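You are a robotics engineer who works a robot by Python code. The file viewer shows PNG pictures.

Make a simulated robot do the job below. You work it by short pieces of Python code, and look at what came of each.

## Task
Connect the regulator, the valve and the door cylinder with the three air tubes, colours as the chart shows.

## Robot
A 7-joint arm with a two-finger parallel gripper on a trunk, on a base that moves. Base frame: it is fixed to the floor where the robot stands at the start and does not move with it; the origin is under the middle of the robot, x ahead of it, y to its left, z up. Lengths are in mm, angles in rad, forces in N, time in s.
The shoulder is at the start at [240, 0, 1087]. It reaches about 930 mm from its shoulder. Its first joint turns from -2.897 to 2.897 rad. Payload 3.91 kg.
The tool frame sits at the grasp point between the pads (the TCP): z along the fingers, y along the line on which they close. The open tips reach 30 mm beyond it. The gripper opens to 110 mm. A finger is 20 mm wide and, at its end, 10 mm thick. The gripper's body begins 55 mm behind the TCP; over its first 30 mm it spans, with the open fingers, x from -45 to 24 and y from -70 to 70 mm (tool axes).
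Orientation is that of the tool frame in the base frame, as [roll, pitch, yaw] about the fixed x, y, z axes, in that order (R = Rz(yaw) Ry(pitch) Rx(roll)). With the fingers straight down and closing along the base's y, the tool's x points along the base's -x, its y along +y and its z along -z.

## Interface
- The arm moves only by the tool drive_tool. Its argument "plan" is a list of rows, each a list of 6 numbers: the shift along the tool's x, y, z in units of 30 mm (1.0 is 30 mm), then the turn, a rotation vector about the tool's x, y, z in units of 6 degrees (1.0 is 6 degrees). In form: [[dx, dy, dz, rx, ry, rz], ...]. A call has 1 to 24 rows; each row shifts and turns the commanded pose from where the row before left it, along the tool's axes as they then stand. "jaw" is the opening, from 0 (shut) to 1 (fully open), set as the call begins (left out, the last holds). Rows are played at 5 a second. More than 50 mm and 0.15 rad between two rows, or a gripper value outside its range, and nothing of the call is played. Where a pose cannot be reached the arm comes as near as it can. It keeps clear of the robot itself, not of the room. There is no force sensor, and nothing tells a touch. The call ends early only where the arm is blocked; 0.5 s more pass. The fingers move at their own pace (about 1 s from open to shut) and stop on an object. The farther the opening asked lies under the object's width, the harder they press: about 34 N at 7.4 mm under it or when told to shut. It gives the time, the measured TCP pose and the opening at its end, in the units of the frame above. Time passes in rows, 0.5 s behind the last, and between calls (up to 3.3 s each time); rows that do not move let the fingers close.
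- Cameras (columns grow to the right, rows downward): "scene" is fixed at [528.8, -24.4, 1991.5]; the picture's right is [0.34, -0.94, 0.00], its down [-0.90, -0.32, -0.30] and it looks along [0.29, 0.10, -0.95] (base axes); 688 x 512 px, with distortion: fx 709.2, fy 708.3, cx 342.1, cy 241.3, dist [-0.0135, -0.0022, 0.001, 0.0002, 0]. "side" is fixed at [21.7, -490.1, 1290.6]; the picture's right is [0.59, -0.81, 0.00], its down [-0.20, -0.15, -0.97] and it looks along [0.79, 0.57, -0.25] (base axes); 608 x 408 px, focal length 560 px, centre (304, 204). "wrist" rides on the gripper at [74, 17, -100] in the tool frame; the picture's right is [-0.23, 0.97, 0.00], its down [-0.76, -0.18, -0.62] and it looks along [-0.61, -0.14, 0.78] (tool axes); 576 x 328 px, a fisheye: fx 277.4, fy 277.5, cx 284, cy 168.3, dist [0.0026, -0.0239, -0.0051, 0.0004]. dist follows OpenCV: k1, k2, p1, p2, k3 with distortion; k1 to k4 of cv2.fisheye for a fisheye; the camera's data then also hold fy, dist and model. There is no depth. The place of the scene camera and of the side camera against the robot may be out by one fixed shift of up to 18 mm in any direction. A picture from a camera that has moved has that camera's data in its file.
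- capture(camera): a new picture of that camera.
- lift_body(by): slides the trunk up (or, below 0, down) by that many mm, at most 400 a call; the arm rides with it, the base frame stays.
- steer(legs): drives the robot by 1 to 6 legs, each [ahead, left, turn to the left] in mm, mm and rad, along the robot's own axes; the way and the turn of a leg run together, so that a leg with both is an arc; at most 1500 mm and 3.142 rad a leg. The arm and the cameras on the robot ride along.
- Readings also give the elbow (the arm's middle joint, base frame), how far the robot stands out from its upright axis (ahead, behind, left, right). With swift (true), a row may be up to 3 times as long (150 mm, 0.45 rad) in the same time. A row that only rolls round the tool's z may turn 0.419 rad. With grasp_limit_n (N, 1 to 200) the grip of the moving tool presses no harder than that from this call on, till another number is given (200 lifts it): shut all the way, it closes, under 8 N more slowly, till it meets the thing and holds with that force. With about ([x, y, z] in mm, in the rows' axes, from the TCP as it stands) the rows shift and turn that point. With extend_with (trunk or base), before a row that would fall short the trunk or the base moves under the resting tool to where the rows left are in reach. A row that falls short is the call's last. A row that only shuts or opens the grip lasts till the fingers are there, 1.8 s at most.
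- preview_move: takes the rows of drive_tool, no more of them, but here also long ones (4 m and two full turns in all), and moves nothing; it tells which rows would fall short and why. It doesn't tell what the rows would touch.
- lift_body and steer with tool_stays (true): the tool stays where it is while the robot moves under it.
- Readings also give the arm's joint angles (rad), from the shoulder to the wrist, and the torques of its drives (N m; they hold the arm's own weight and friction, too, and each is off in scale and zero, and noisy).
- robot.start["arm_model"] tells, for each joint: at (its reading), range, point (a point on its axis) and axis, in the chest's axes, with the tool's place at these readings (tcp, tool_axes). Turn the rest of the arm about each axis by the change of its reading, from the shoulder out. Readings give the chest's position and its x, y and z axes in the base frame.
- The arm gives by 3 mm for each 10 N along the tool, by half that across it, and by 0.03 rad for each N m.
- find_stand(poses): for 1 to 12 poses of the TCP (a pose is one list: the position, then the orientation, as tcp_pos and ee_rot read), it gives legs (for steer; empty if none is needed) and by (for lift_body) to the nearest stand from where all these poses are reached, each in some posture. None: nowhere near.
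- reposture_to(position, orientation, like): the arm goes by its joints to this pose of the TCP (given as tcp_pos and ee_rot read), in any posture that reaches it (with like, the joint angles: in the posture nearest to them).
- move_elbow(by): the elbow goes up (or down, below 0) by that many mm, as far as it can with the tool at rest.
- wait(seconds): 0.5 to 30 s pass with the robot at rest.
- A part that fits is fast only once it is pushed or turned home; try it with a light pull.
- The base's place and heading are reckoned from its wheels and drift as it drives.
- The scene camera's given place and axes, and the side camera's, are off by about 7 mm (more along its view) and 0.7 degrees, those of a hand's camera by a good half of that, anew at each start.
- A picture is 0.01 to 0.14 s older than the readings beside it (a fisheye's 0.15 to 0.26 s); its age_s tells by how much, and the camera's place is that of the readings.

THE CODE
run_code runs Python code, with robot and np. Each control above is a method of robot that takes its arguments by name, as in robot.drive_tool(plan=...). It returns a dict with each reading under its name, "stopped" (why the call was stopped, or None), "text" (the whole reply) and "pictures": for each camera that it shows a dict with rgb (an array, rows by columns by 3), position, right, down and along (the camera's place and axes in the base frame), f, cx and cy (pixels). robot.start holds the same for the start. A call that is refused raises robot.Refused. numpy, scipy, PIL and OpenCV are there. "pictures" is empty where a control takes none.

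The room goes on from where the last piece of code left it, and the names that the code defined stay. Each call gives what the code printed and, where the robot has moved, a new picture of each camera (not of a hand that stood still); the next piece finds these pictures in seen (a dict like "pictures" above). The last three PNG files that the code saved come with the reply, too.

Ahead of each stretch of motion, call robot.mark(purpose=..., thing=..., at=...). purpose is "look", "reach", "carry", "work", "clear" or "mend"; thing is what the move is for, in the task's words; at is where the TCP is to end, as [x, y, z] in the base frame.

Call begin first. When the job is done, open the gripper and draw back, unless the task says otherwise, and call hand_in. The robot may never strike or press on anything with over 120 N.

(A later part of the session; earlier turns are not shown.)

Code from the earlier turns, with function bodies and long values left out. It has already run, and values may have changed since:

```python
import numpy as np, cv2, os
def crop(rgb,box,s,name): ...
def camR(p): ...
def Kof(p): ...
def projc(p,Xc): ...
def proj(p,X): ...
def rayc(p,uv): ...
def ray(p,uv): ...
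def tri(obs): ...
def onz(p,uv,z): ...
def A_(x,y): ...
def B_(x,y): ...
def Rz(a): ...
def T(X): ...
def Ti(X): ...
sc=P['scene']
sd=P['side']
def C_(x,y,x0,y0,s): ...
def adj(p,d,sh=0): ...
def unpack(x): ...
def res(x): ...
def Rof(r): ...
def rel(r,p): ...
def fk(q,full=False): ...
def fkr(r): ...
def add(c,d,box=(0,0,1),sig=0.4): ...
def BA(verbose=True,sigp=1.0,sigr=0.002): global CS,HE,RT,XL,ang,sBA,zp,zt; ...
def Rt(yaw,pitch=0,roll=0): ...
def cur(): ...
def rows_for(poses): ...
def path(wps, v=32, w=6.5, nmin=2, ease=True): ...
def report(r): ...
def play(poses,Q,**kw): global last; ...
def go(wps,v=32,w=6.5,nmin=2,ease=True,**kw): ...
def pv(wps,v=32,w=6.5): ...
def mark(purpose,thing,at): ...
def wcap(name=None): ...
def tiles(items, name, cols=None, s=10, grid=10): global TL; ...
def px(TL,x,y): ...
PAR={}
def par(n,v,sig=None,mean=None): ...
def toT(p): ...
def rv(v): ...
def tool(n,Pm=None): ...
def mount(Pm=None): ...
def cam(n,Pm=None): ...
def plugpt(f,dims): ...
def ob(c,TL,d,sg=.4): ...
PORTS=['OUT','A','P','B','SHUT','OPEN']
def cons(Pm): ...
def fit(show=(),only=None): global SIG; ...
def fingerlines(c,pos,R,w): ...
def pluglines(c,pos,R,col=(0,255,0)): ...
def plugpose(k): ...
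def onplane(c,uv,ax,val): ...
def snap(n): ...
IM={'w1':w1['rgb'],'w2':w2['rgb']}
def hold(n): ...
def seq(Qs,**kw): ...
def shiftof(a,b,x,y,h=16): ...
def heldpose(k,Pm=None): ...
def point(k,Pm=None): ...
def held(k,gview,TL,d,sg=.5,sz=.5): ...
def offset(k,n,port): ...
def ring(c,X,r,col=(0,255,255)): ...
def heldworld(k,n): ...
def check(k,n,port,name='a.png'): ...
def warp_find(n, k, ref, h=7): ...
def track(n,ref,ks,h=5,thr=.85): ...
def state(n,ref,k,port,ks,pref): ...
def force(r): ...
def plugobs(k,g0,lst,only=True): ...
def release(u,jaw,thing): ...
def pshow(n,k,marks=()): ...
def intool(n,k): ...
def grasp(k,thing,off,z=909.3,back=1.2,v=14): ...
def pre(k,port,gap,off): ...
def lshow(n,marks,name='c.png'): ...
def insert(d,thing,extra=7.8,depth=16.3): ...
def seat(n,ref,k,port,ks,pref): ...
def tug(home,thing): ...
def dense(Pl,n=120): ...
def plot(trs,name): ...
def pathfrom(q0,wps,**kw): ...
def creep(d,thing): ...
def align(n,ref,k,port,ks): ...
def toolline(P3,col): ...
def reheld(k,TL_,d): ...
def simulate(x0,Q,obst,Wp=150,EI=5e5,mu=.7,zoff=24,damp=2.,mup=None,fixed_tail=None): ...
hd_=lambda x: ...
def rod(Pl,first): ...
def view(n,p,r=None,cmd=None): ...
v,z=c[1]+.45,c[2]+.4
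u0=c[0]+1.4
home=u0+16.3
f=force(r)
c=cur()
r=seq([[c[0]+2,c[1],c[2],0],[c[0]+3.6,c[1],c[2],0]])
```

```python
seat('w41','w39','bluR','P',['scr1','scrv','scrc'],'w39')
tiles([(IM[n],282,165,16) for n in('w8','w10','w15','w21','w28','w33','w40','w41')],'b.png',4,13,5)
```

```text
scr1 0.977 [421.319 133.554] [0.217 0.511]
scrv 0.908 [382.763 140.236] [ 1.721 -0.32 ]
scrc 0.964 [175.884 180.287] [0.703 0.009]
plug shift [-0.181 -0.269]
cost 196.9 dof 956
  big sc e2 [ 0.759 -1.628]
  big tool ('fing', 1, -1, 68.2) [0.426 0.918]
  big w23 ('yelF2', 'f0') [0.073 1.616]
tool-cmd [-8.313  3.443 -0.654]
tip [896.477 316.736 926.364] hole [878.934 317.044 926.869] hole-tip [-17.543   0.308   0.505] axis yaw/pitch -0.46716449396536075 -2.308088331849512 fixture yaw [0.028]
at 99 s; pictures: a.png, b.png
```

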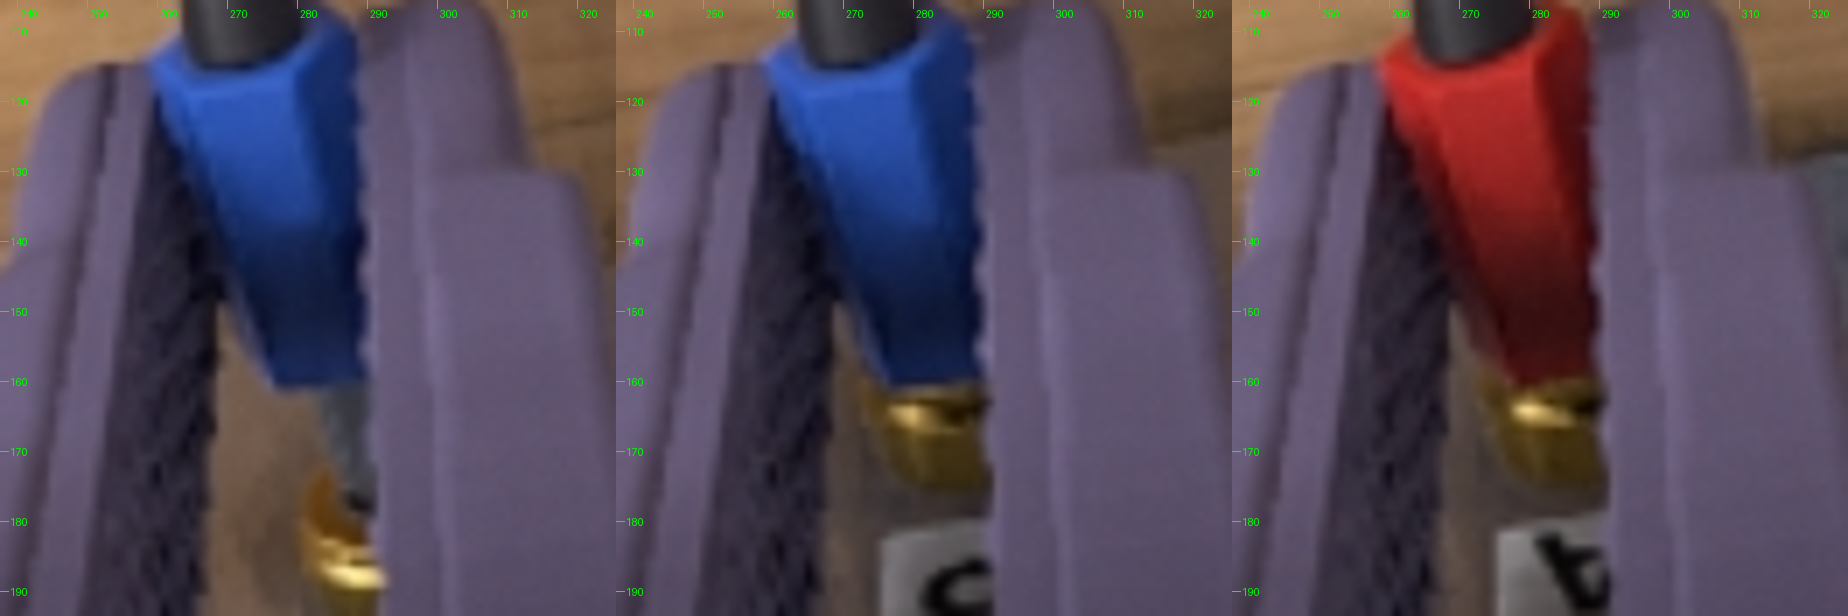

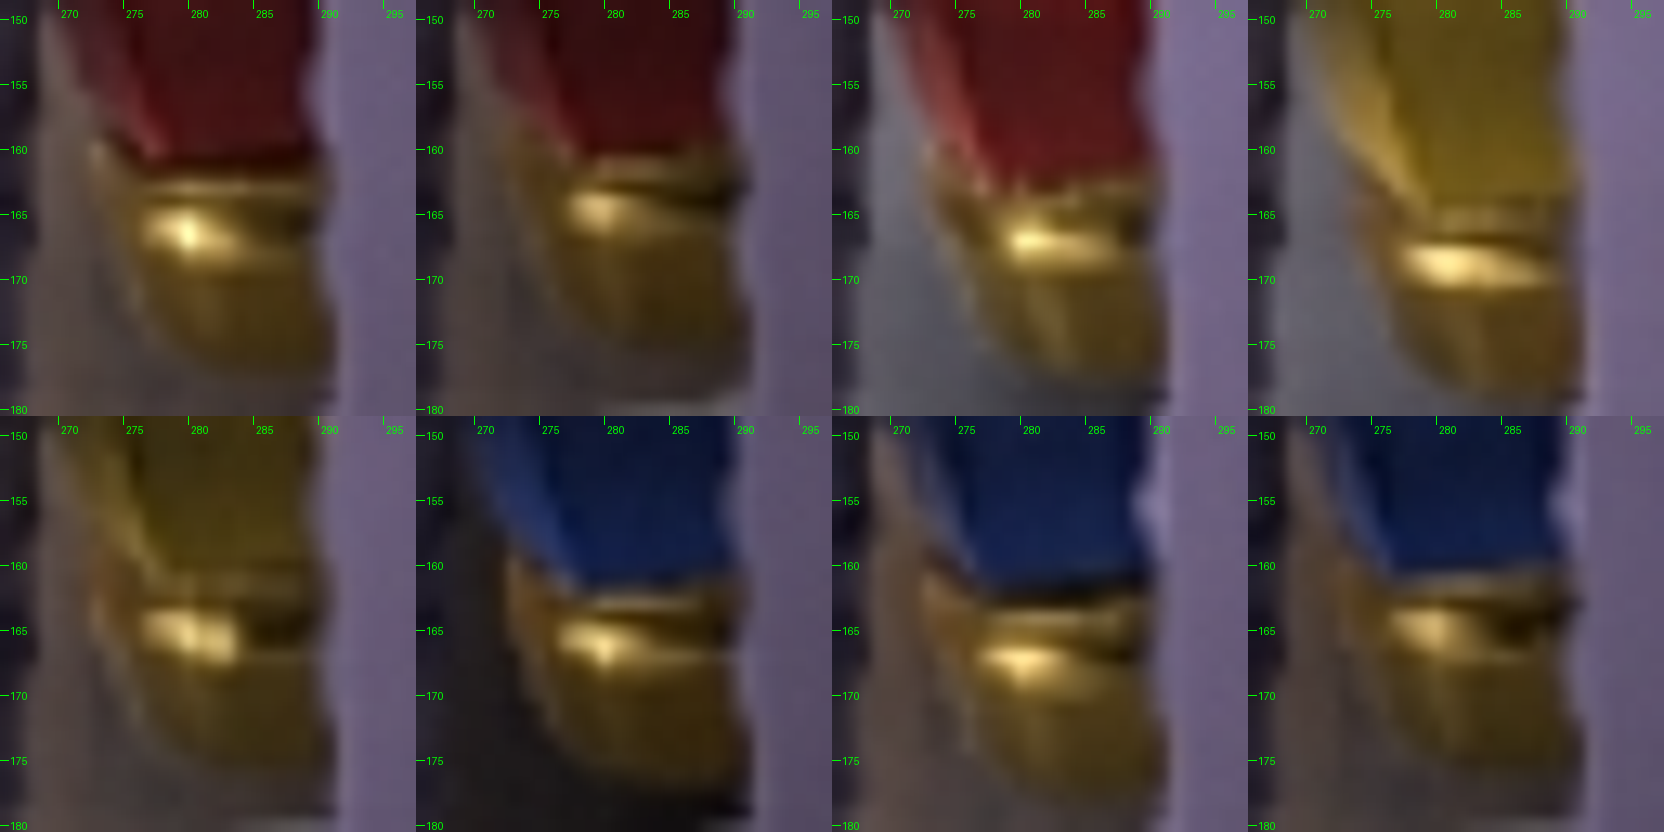

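```python
home=863.5;r=tug(home,'blue air tube in valve port P')
```

```text
t 99.8 stopped None cmd [859.5   313.518 952.156   0.   ] tcp [862.94  316.119 950.1  ] fk [863.141 316.66  949.739] rot err [ 0.001 -0.009  0.004] w 14.7
  q [-1.264, 1.88, 1.496, 1.677, -1.881, -1.604, -0.517] tau [-2.94, 16.92, -7.89, -0.93, -0.77, -2.02, -0.07] elbow [ 531.395  467.489 1131.8  ] chest z 1018.3
force [-9.285  1.465]
at 100 s; pictures: scene, wrist, side
```

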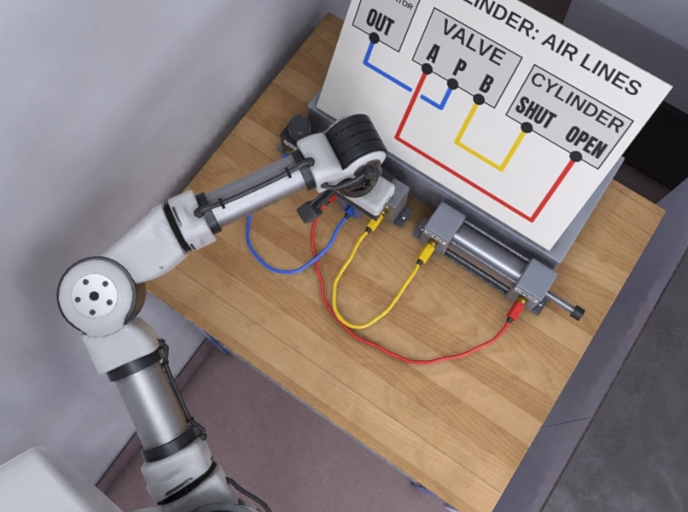

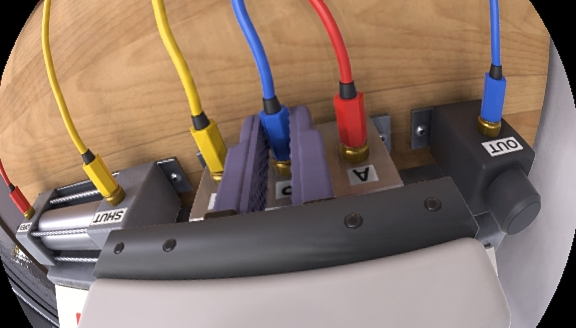

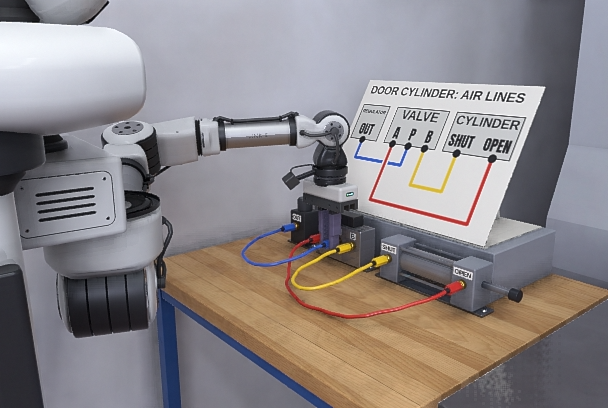

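```python
seat('w42','w39','bluR','P',['scr1','scrv','scrc'],'w39')
tiles([(IM[n],282,165,16) for n in('w40','w41','w42')],'a.png',3,15,5)
```

```text
scr1 0.984 [421.209 131.829] [-0.283 -0.889]
scrv 0.902 [382.432 138.769] [ 1.021 -1.42 ]
scrc 0.946 [175.101 178.588] [ 0.003 -1.291]
plug shift [-0.523 -1.512]
cost 196.6 dof 956
  big sc e2 [ 0.759 -1.628]
  big tool ('fing', 1, -1, 68.2) [0.426 0.918]
  big w23 ('yelF2', 'f0') [0.073 1.616]
tool-cmd [ 4.509  3.372 -2.004]
tip [896.368 316.716 926.143] hole [878.934 317.044 926.869] hole-tip [-17.434   0.329   0.726] axis yaw/pitch -0.3891240454677371 -0.2812075241769814 fixture yaw [0.028]
at 100 s; pictures: a.png
```

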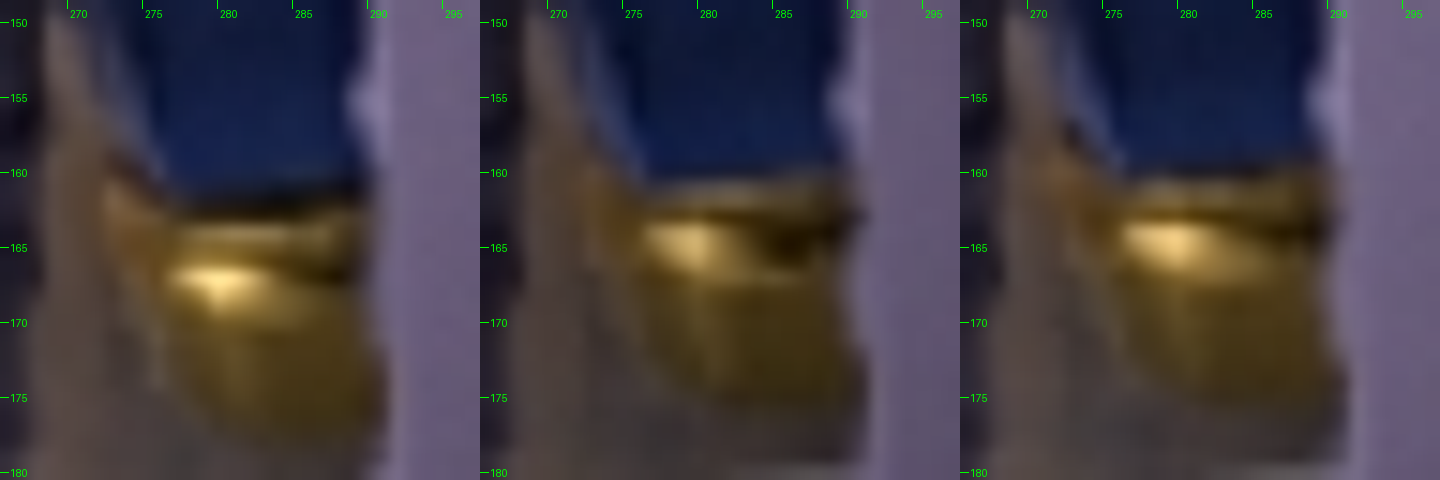

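```python
r=release(863.3,0.24,'blue air tube at valve port P')
c=cur();wE=[[861,c[1],982,0],[825,c[1]+8,1025,0],[715,385,1055,0]]
poses,Q=path(wE,v=30);txt=robot.preview_move(plan=rows_for(poses))['text'];print(len(poses),txt);print(Q)
if r['gripper_width']>22 and 'every row is in reach' in txt:
    mark('clear','air tubes',wE[-1])
    k=int(np.argmax(Q[:,2]>1000))+1
    r=play(poses[:k],Q[:k])
    if not r['stopped']: r=play(poses[k:],Q[k:],jaw=1.0)
```

```text
t 100.7 stopped None cmd [863.3   313.518 952.156   0.   ] tcp [863.514 316.686 951.9  ] fk [862.373 316.912 951.31 ] rot err [-0.002  0.004  0.004] w 26.4
  q [-1.255, 1.881, 1.497, 1.662, -1.888, -1.618, -0.513] tau [-0.07, 16.41, -8.25, -2.1, -0.05, -0.09, -0.11] elbow [ 536.237  463.292 1130.9  ] chest z 1017.8
10 every row is in reach
[[ 863.029  313.518  961.956    0.   ]
 [ 860.655  313.535  983.874    0.   ]
 [ 847.298  316.039 1006.826    0.   ]
 [ 827.082  320.933 1023.824    0.   ]
 [ 804.13   329.224 1035.206    0.   ]
 [ 781.418  340.732 1044.014    0.   ]
 [ 758.995  354.336 1050.203    0.   ]
 [ 736.856  369.271 1053.825    0.   ]
 [ 721.345  380.355 1054.902    0.   ]
 [ 715.     385.    1055.       0.   ]]
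t 101.8 stopped None cmd [ 847.298  316.039 1006.826    0.   ] tcp [ 846.021  320.208 1003.8  ] fk [ 844.588  320.278 1002.804] rot err [-0.002  0.004  0.004] w 26.4
  q [-1.299, 1.943, 1.412, 1.662, -1.957, -1.689, -0.501] tau [-1.09, 15.7, -8.42, -2.41, 0.03, 0.01, -0.08] elbow [ 517.726  466.75  1154.8  ] chest z 1017.6
t 103.6 stopped None cmd [ 715.  385. 1055.    0.] tcp [ 716.841  387.672 1054.1  ] fk [ 715.911  388.684 1053.312] rot err [0.003 0.002 0.005] w 110.0
  q [-1.696, 1.923, 1.168, 1.887, -2.047, -1.819, -0.41] tau [0.13, 13.8, -7.45, -3.23, -0.09, -0.16, -0.13] elbow [ 390.919  498.836 1154.6  ] chest z 1018.2
at 104 s; pictures: scene, wrist, side
```

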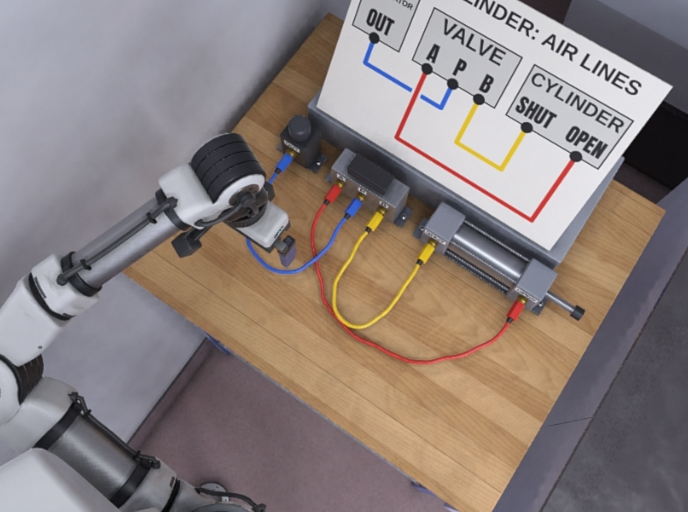

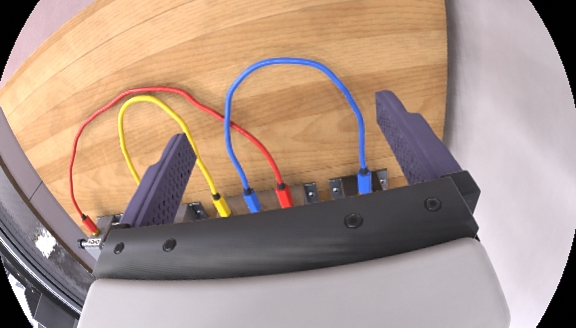

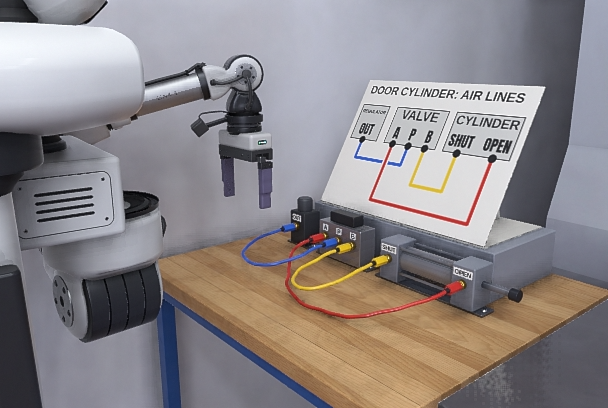

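```python
im=snap('w43')
crop(IM['w43s'],(220,150,540,340),5,'a.png');crop(IM['w43c'],(220,20,620,390),4,'b.png')
it=[]
for k in PORTS:
    H=PAR['L_h'+k];pw=(H-[PAR['dims'][0]/2,0,0],np.eye(3));q=proj(cam('sd'),H-[8,0,0])[0];it.append((IM['w43s'],*q,18,pluglines(cam('sd'),*pw)[:2]))
tiles(it,'c.png',3,14)
for nm,a,b,ps in(('side',sd['rgb'],IM['w43s'],[(480,125),(400,115),(515,295),(345,218),(305,205)]),('scene',sc['rgb'],IM['w43c'],[(585,145),(470,45),(575,311),(370,175),(299,126)])):
    print(nm,[shiftof(a,b,x,y,9).round(2) for x,y in ps])
```

```text
side [array([ 0.01, -0.  ], dtype=float32), array([0., 0.], dtype=float32), array([0.01, 0.02], dtype=float32), array([-0.03,  0.03], dtype=float32), array([-0.05, -0.01], dtype=float32)]
Traceback (most recent call last):
  File "code111", line 9, in <module>
    print(nm,[shiftof(a,b,x,y,9).round(2) for x,y in ps])
              ~~~~~~~^^^^^^^^^^^
  File "code19", line 5, in shiftof
    return cv2.findTransformECC(A,B,np.eye(2,3,dtype=np.float32),cv2.MOTION_TRANSLATION)[1][:,2]
           ~~~~~~~~~~~~~~~~~~~~^^^^^^^^^^^^^^^^^^^^^^^^^^^^^^^^^^^^^^^^^^^^^^^^^^^^^^^^^
cv2.error: OpenCV(4.12.0) /io/opencv/modules/video/src/ecc.cpp:589: error: (-7:Iterations do not converge) The algorithm stopped before its convergence. The correlation is going to be minimized. Images may be uncorrelated or non-overlapped in function 'findTransformECC'
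at 104 s; pictures: a.png, b.png, c.png
```

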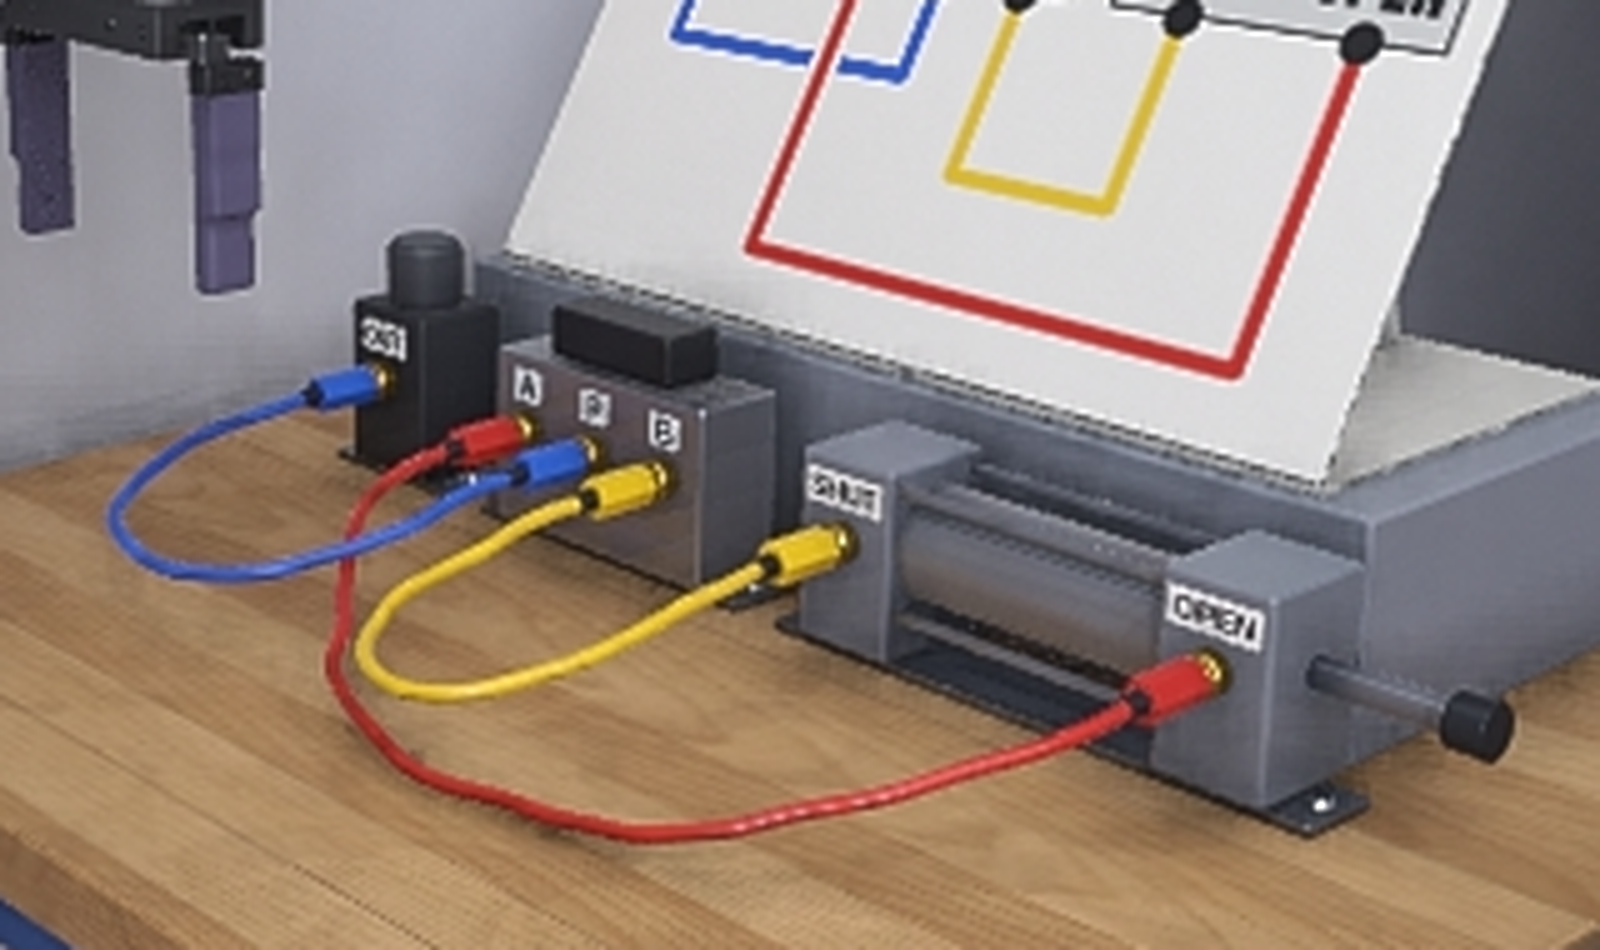

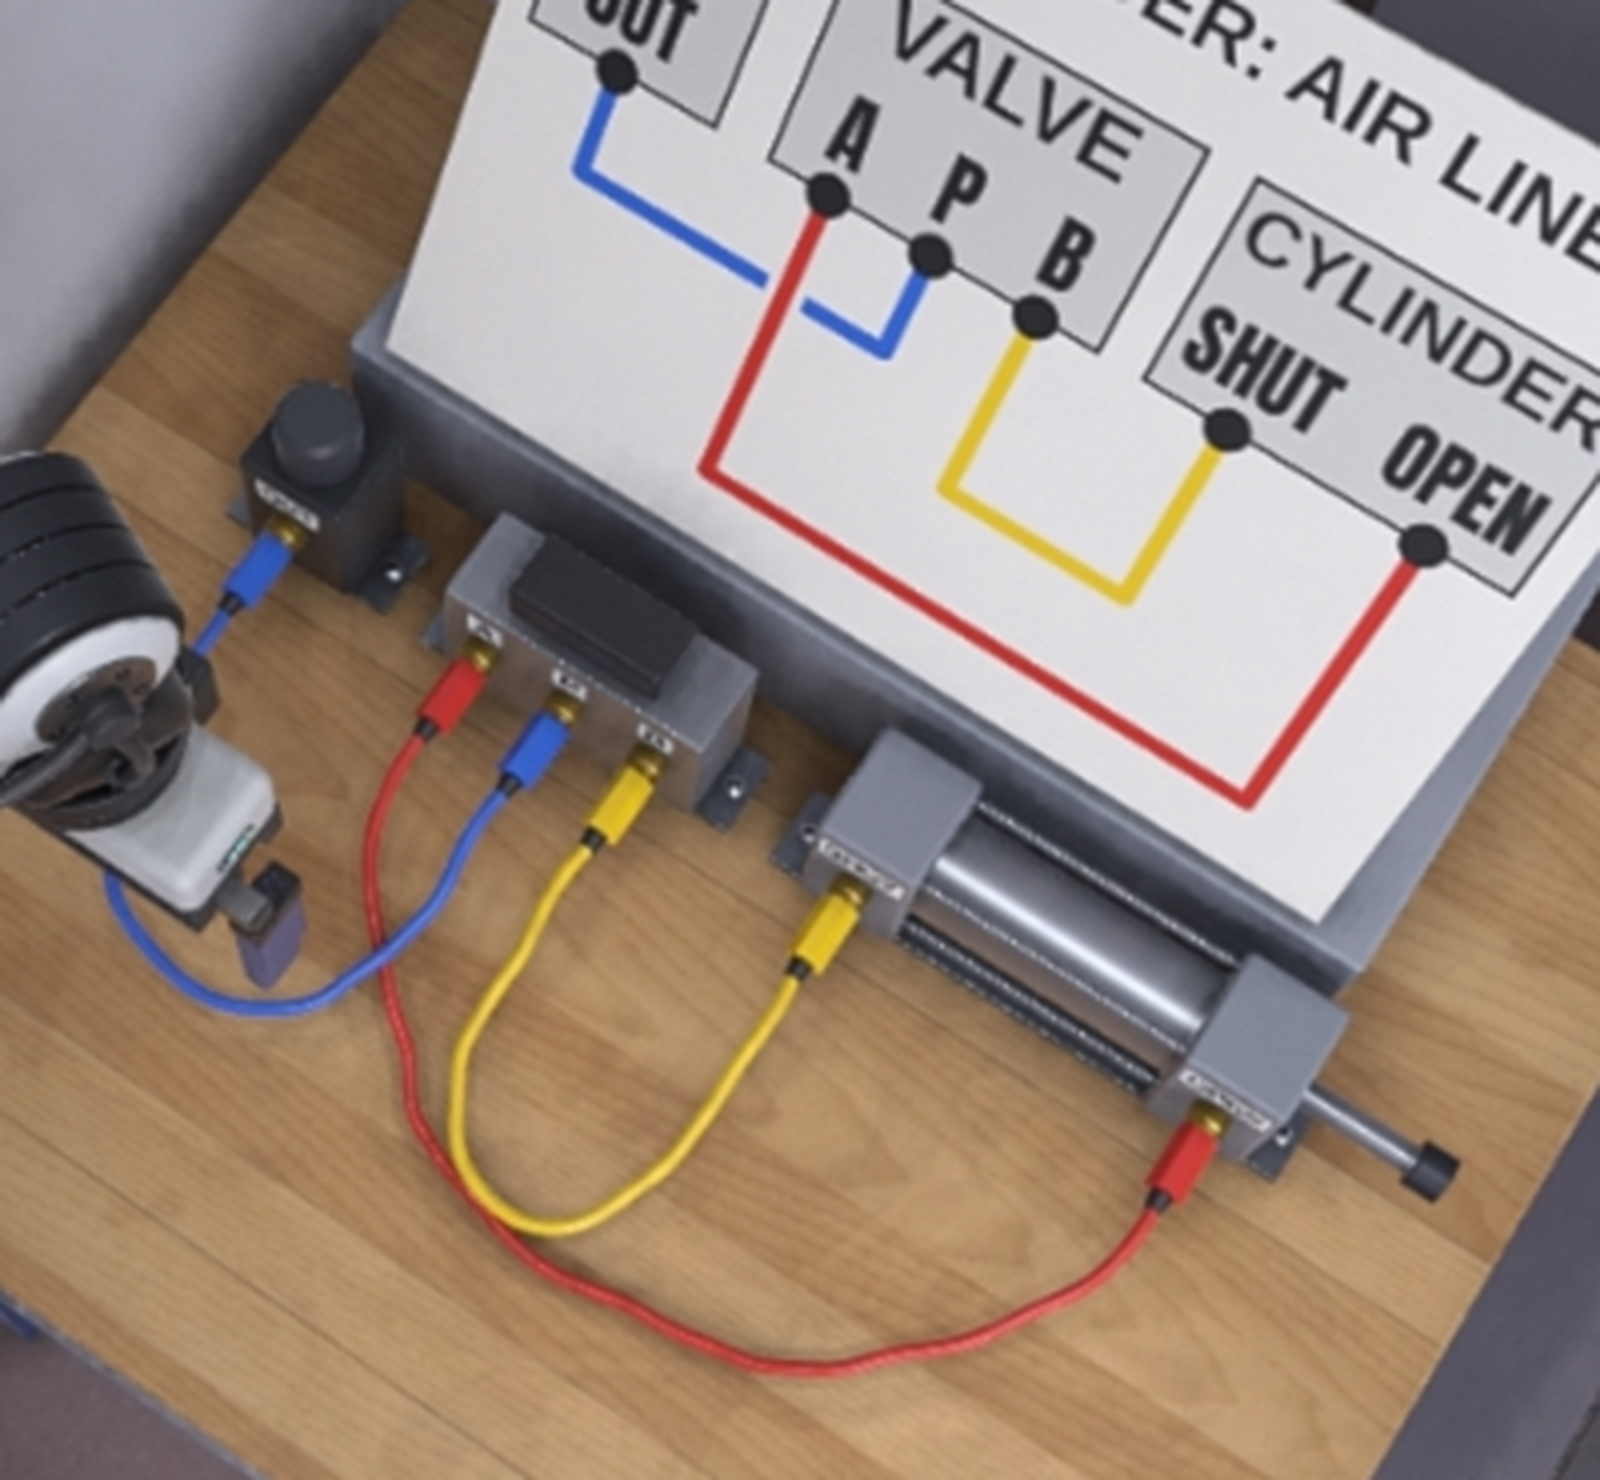

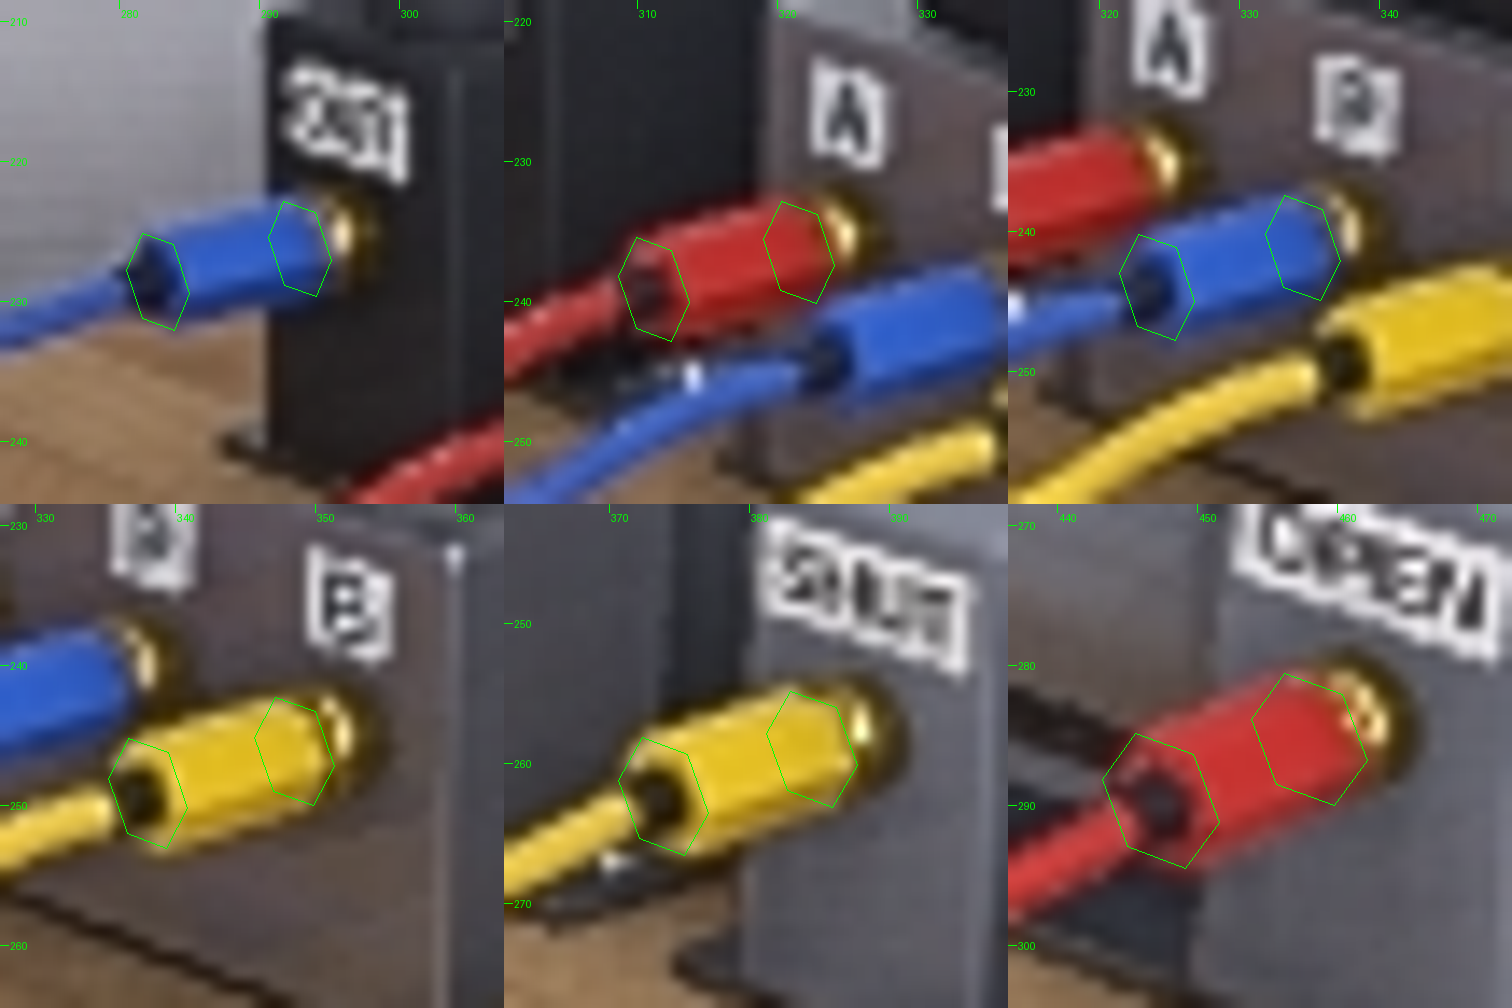

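Request:
hand_in()

```text
Handed in.
```

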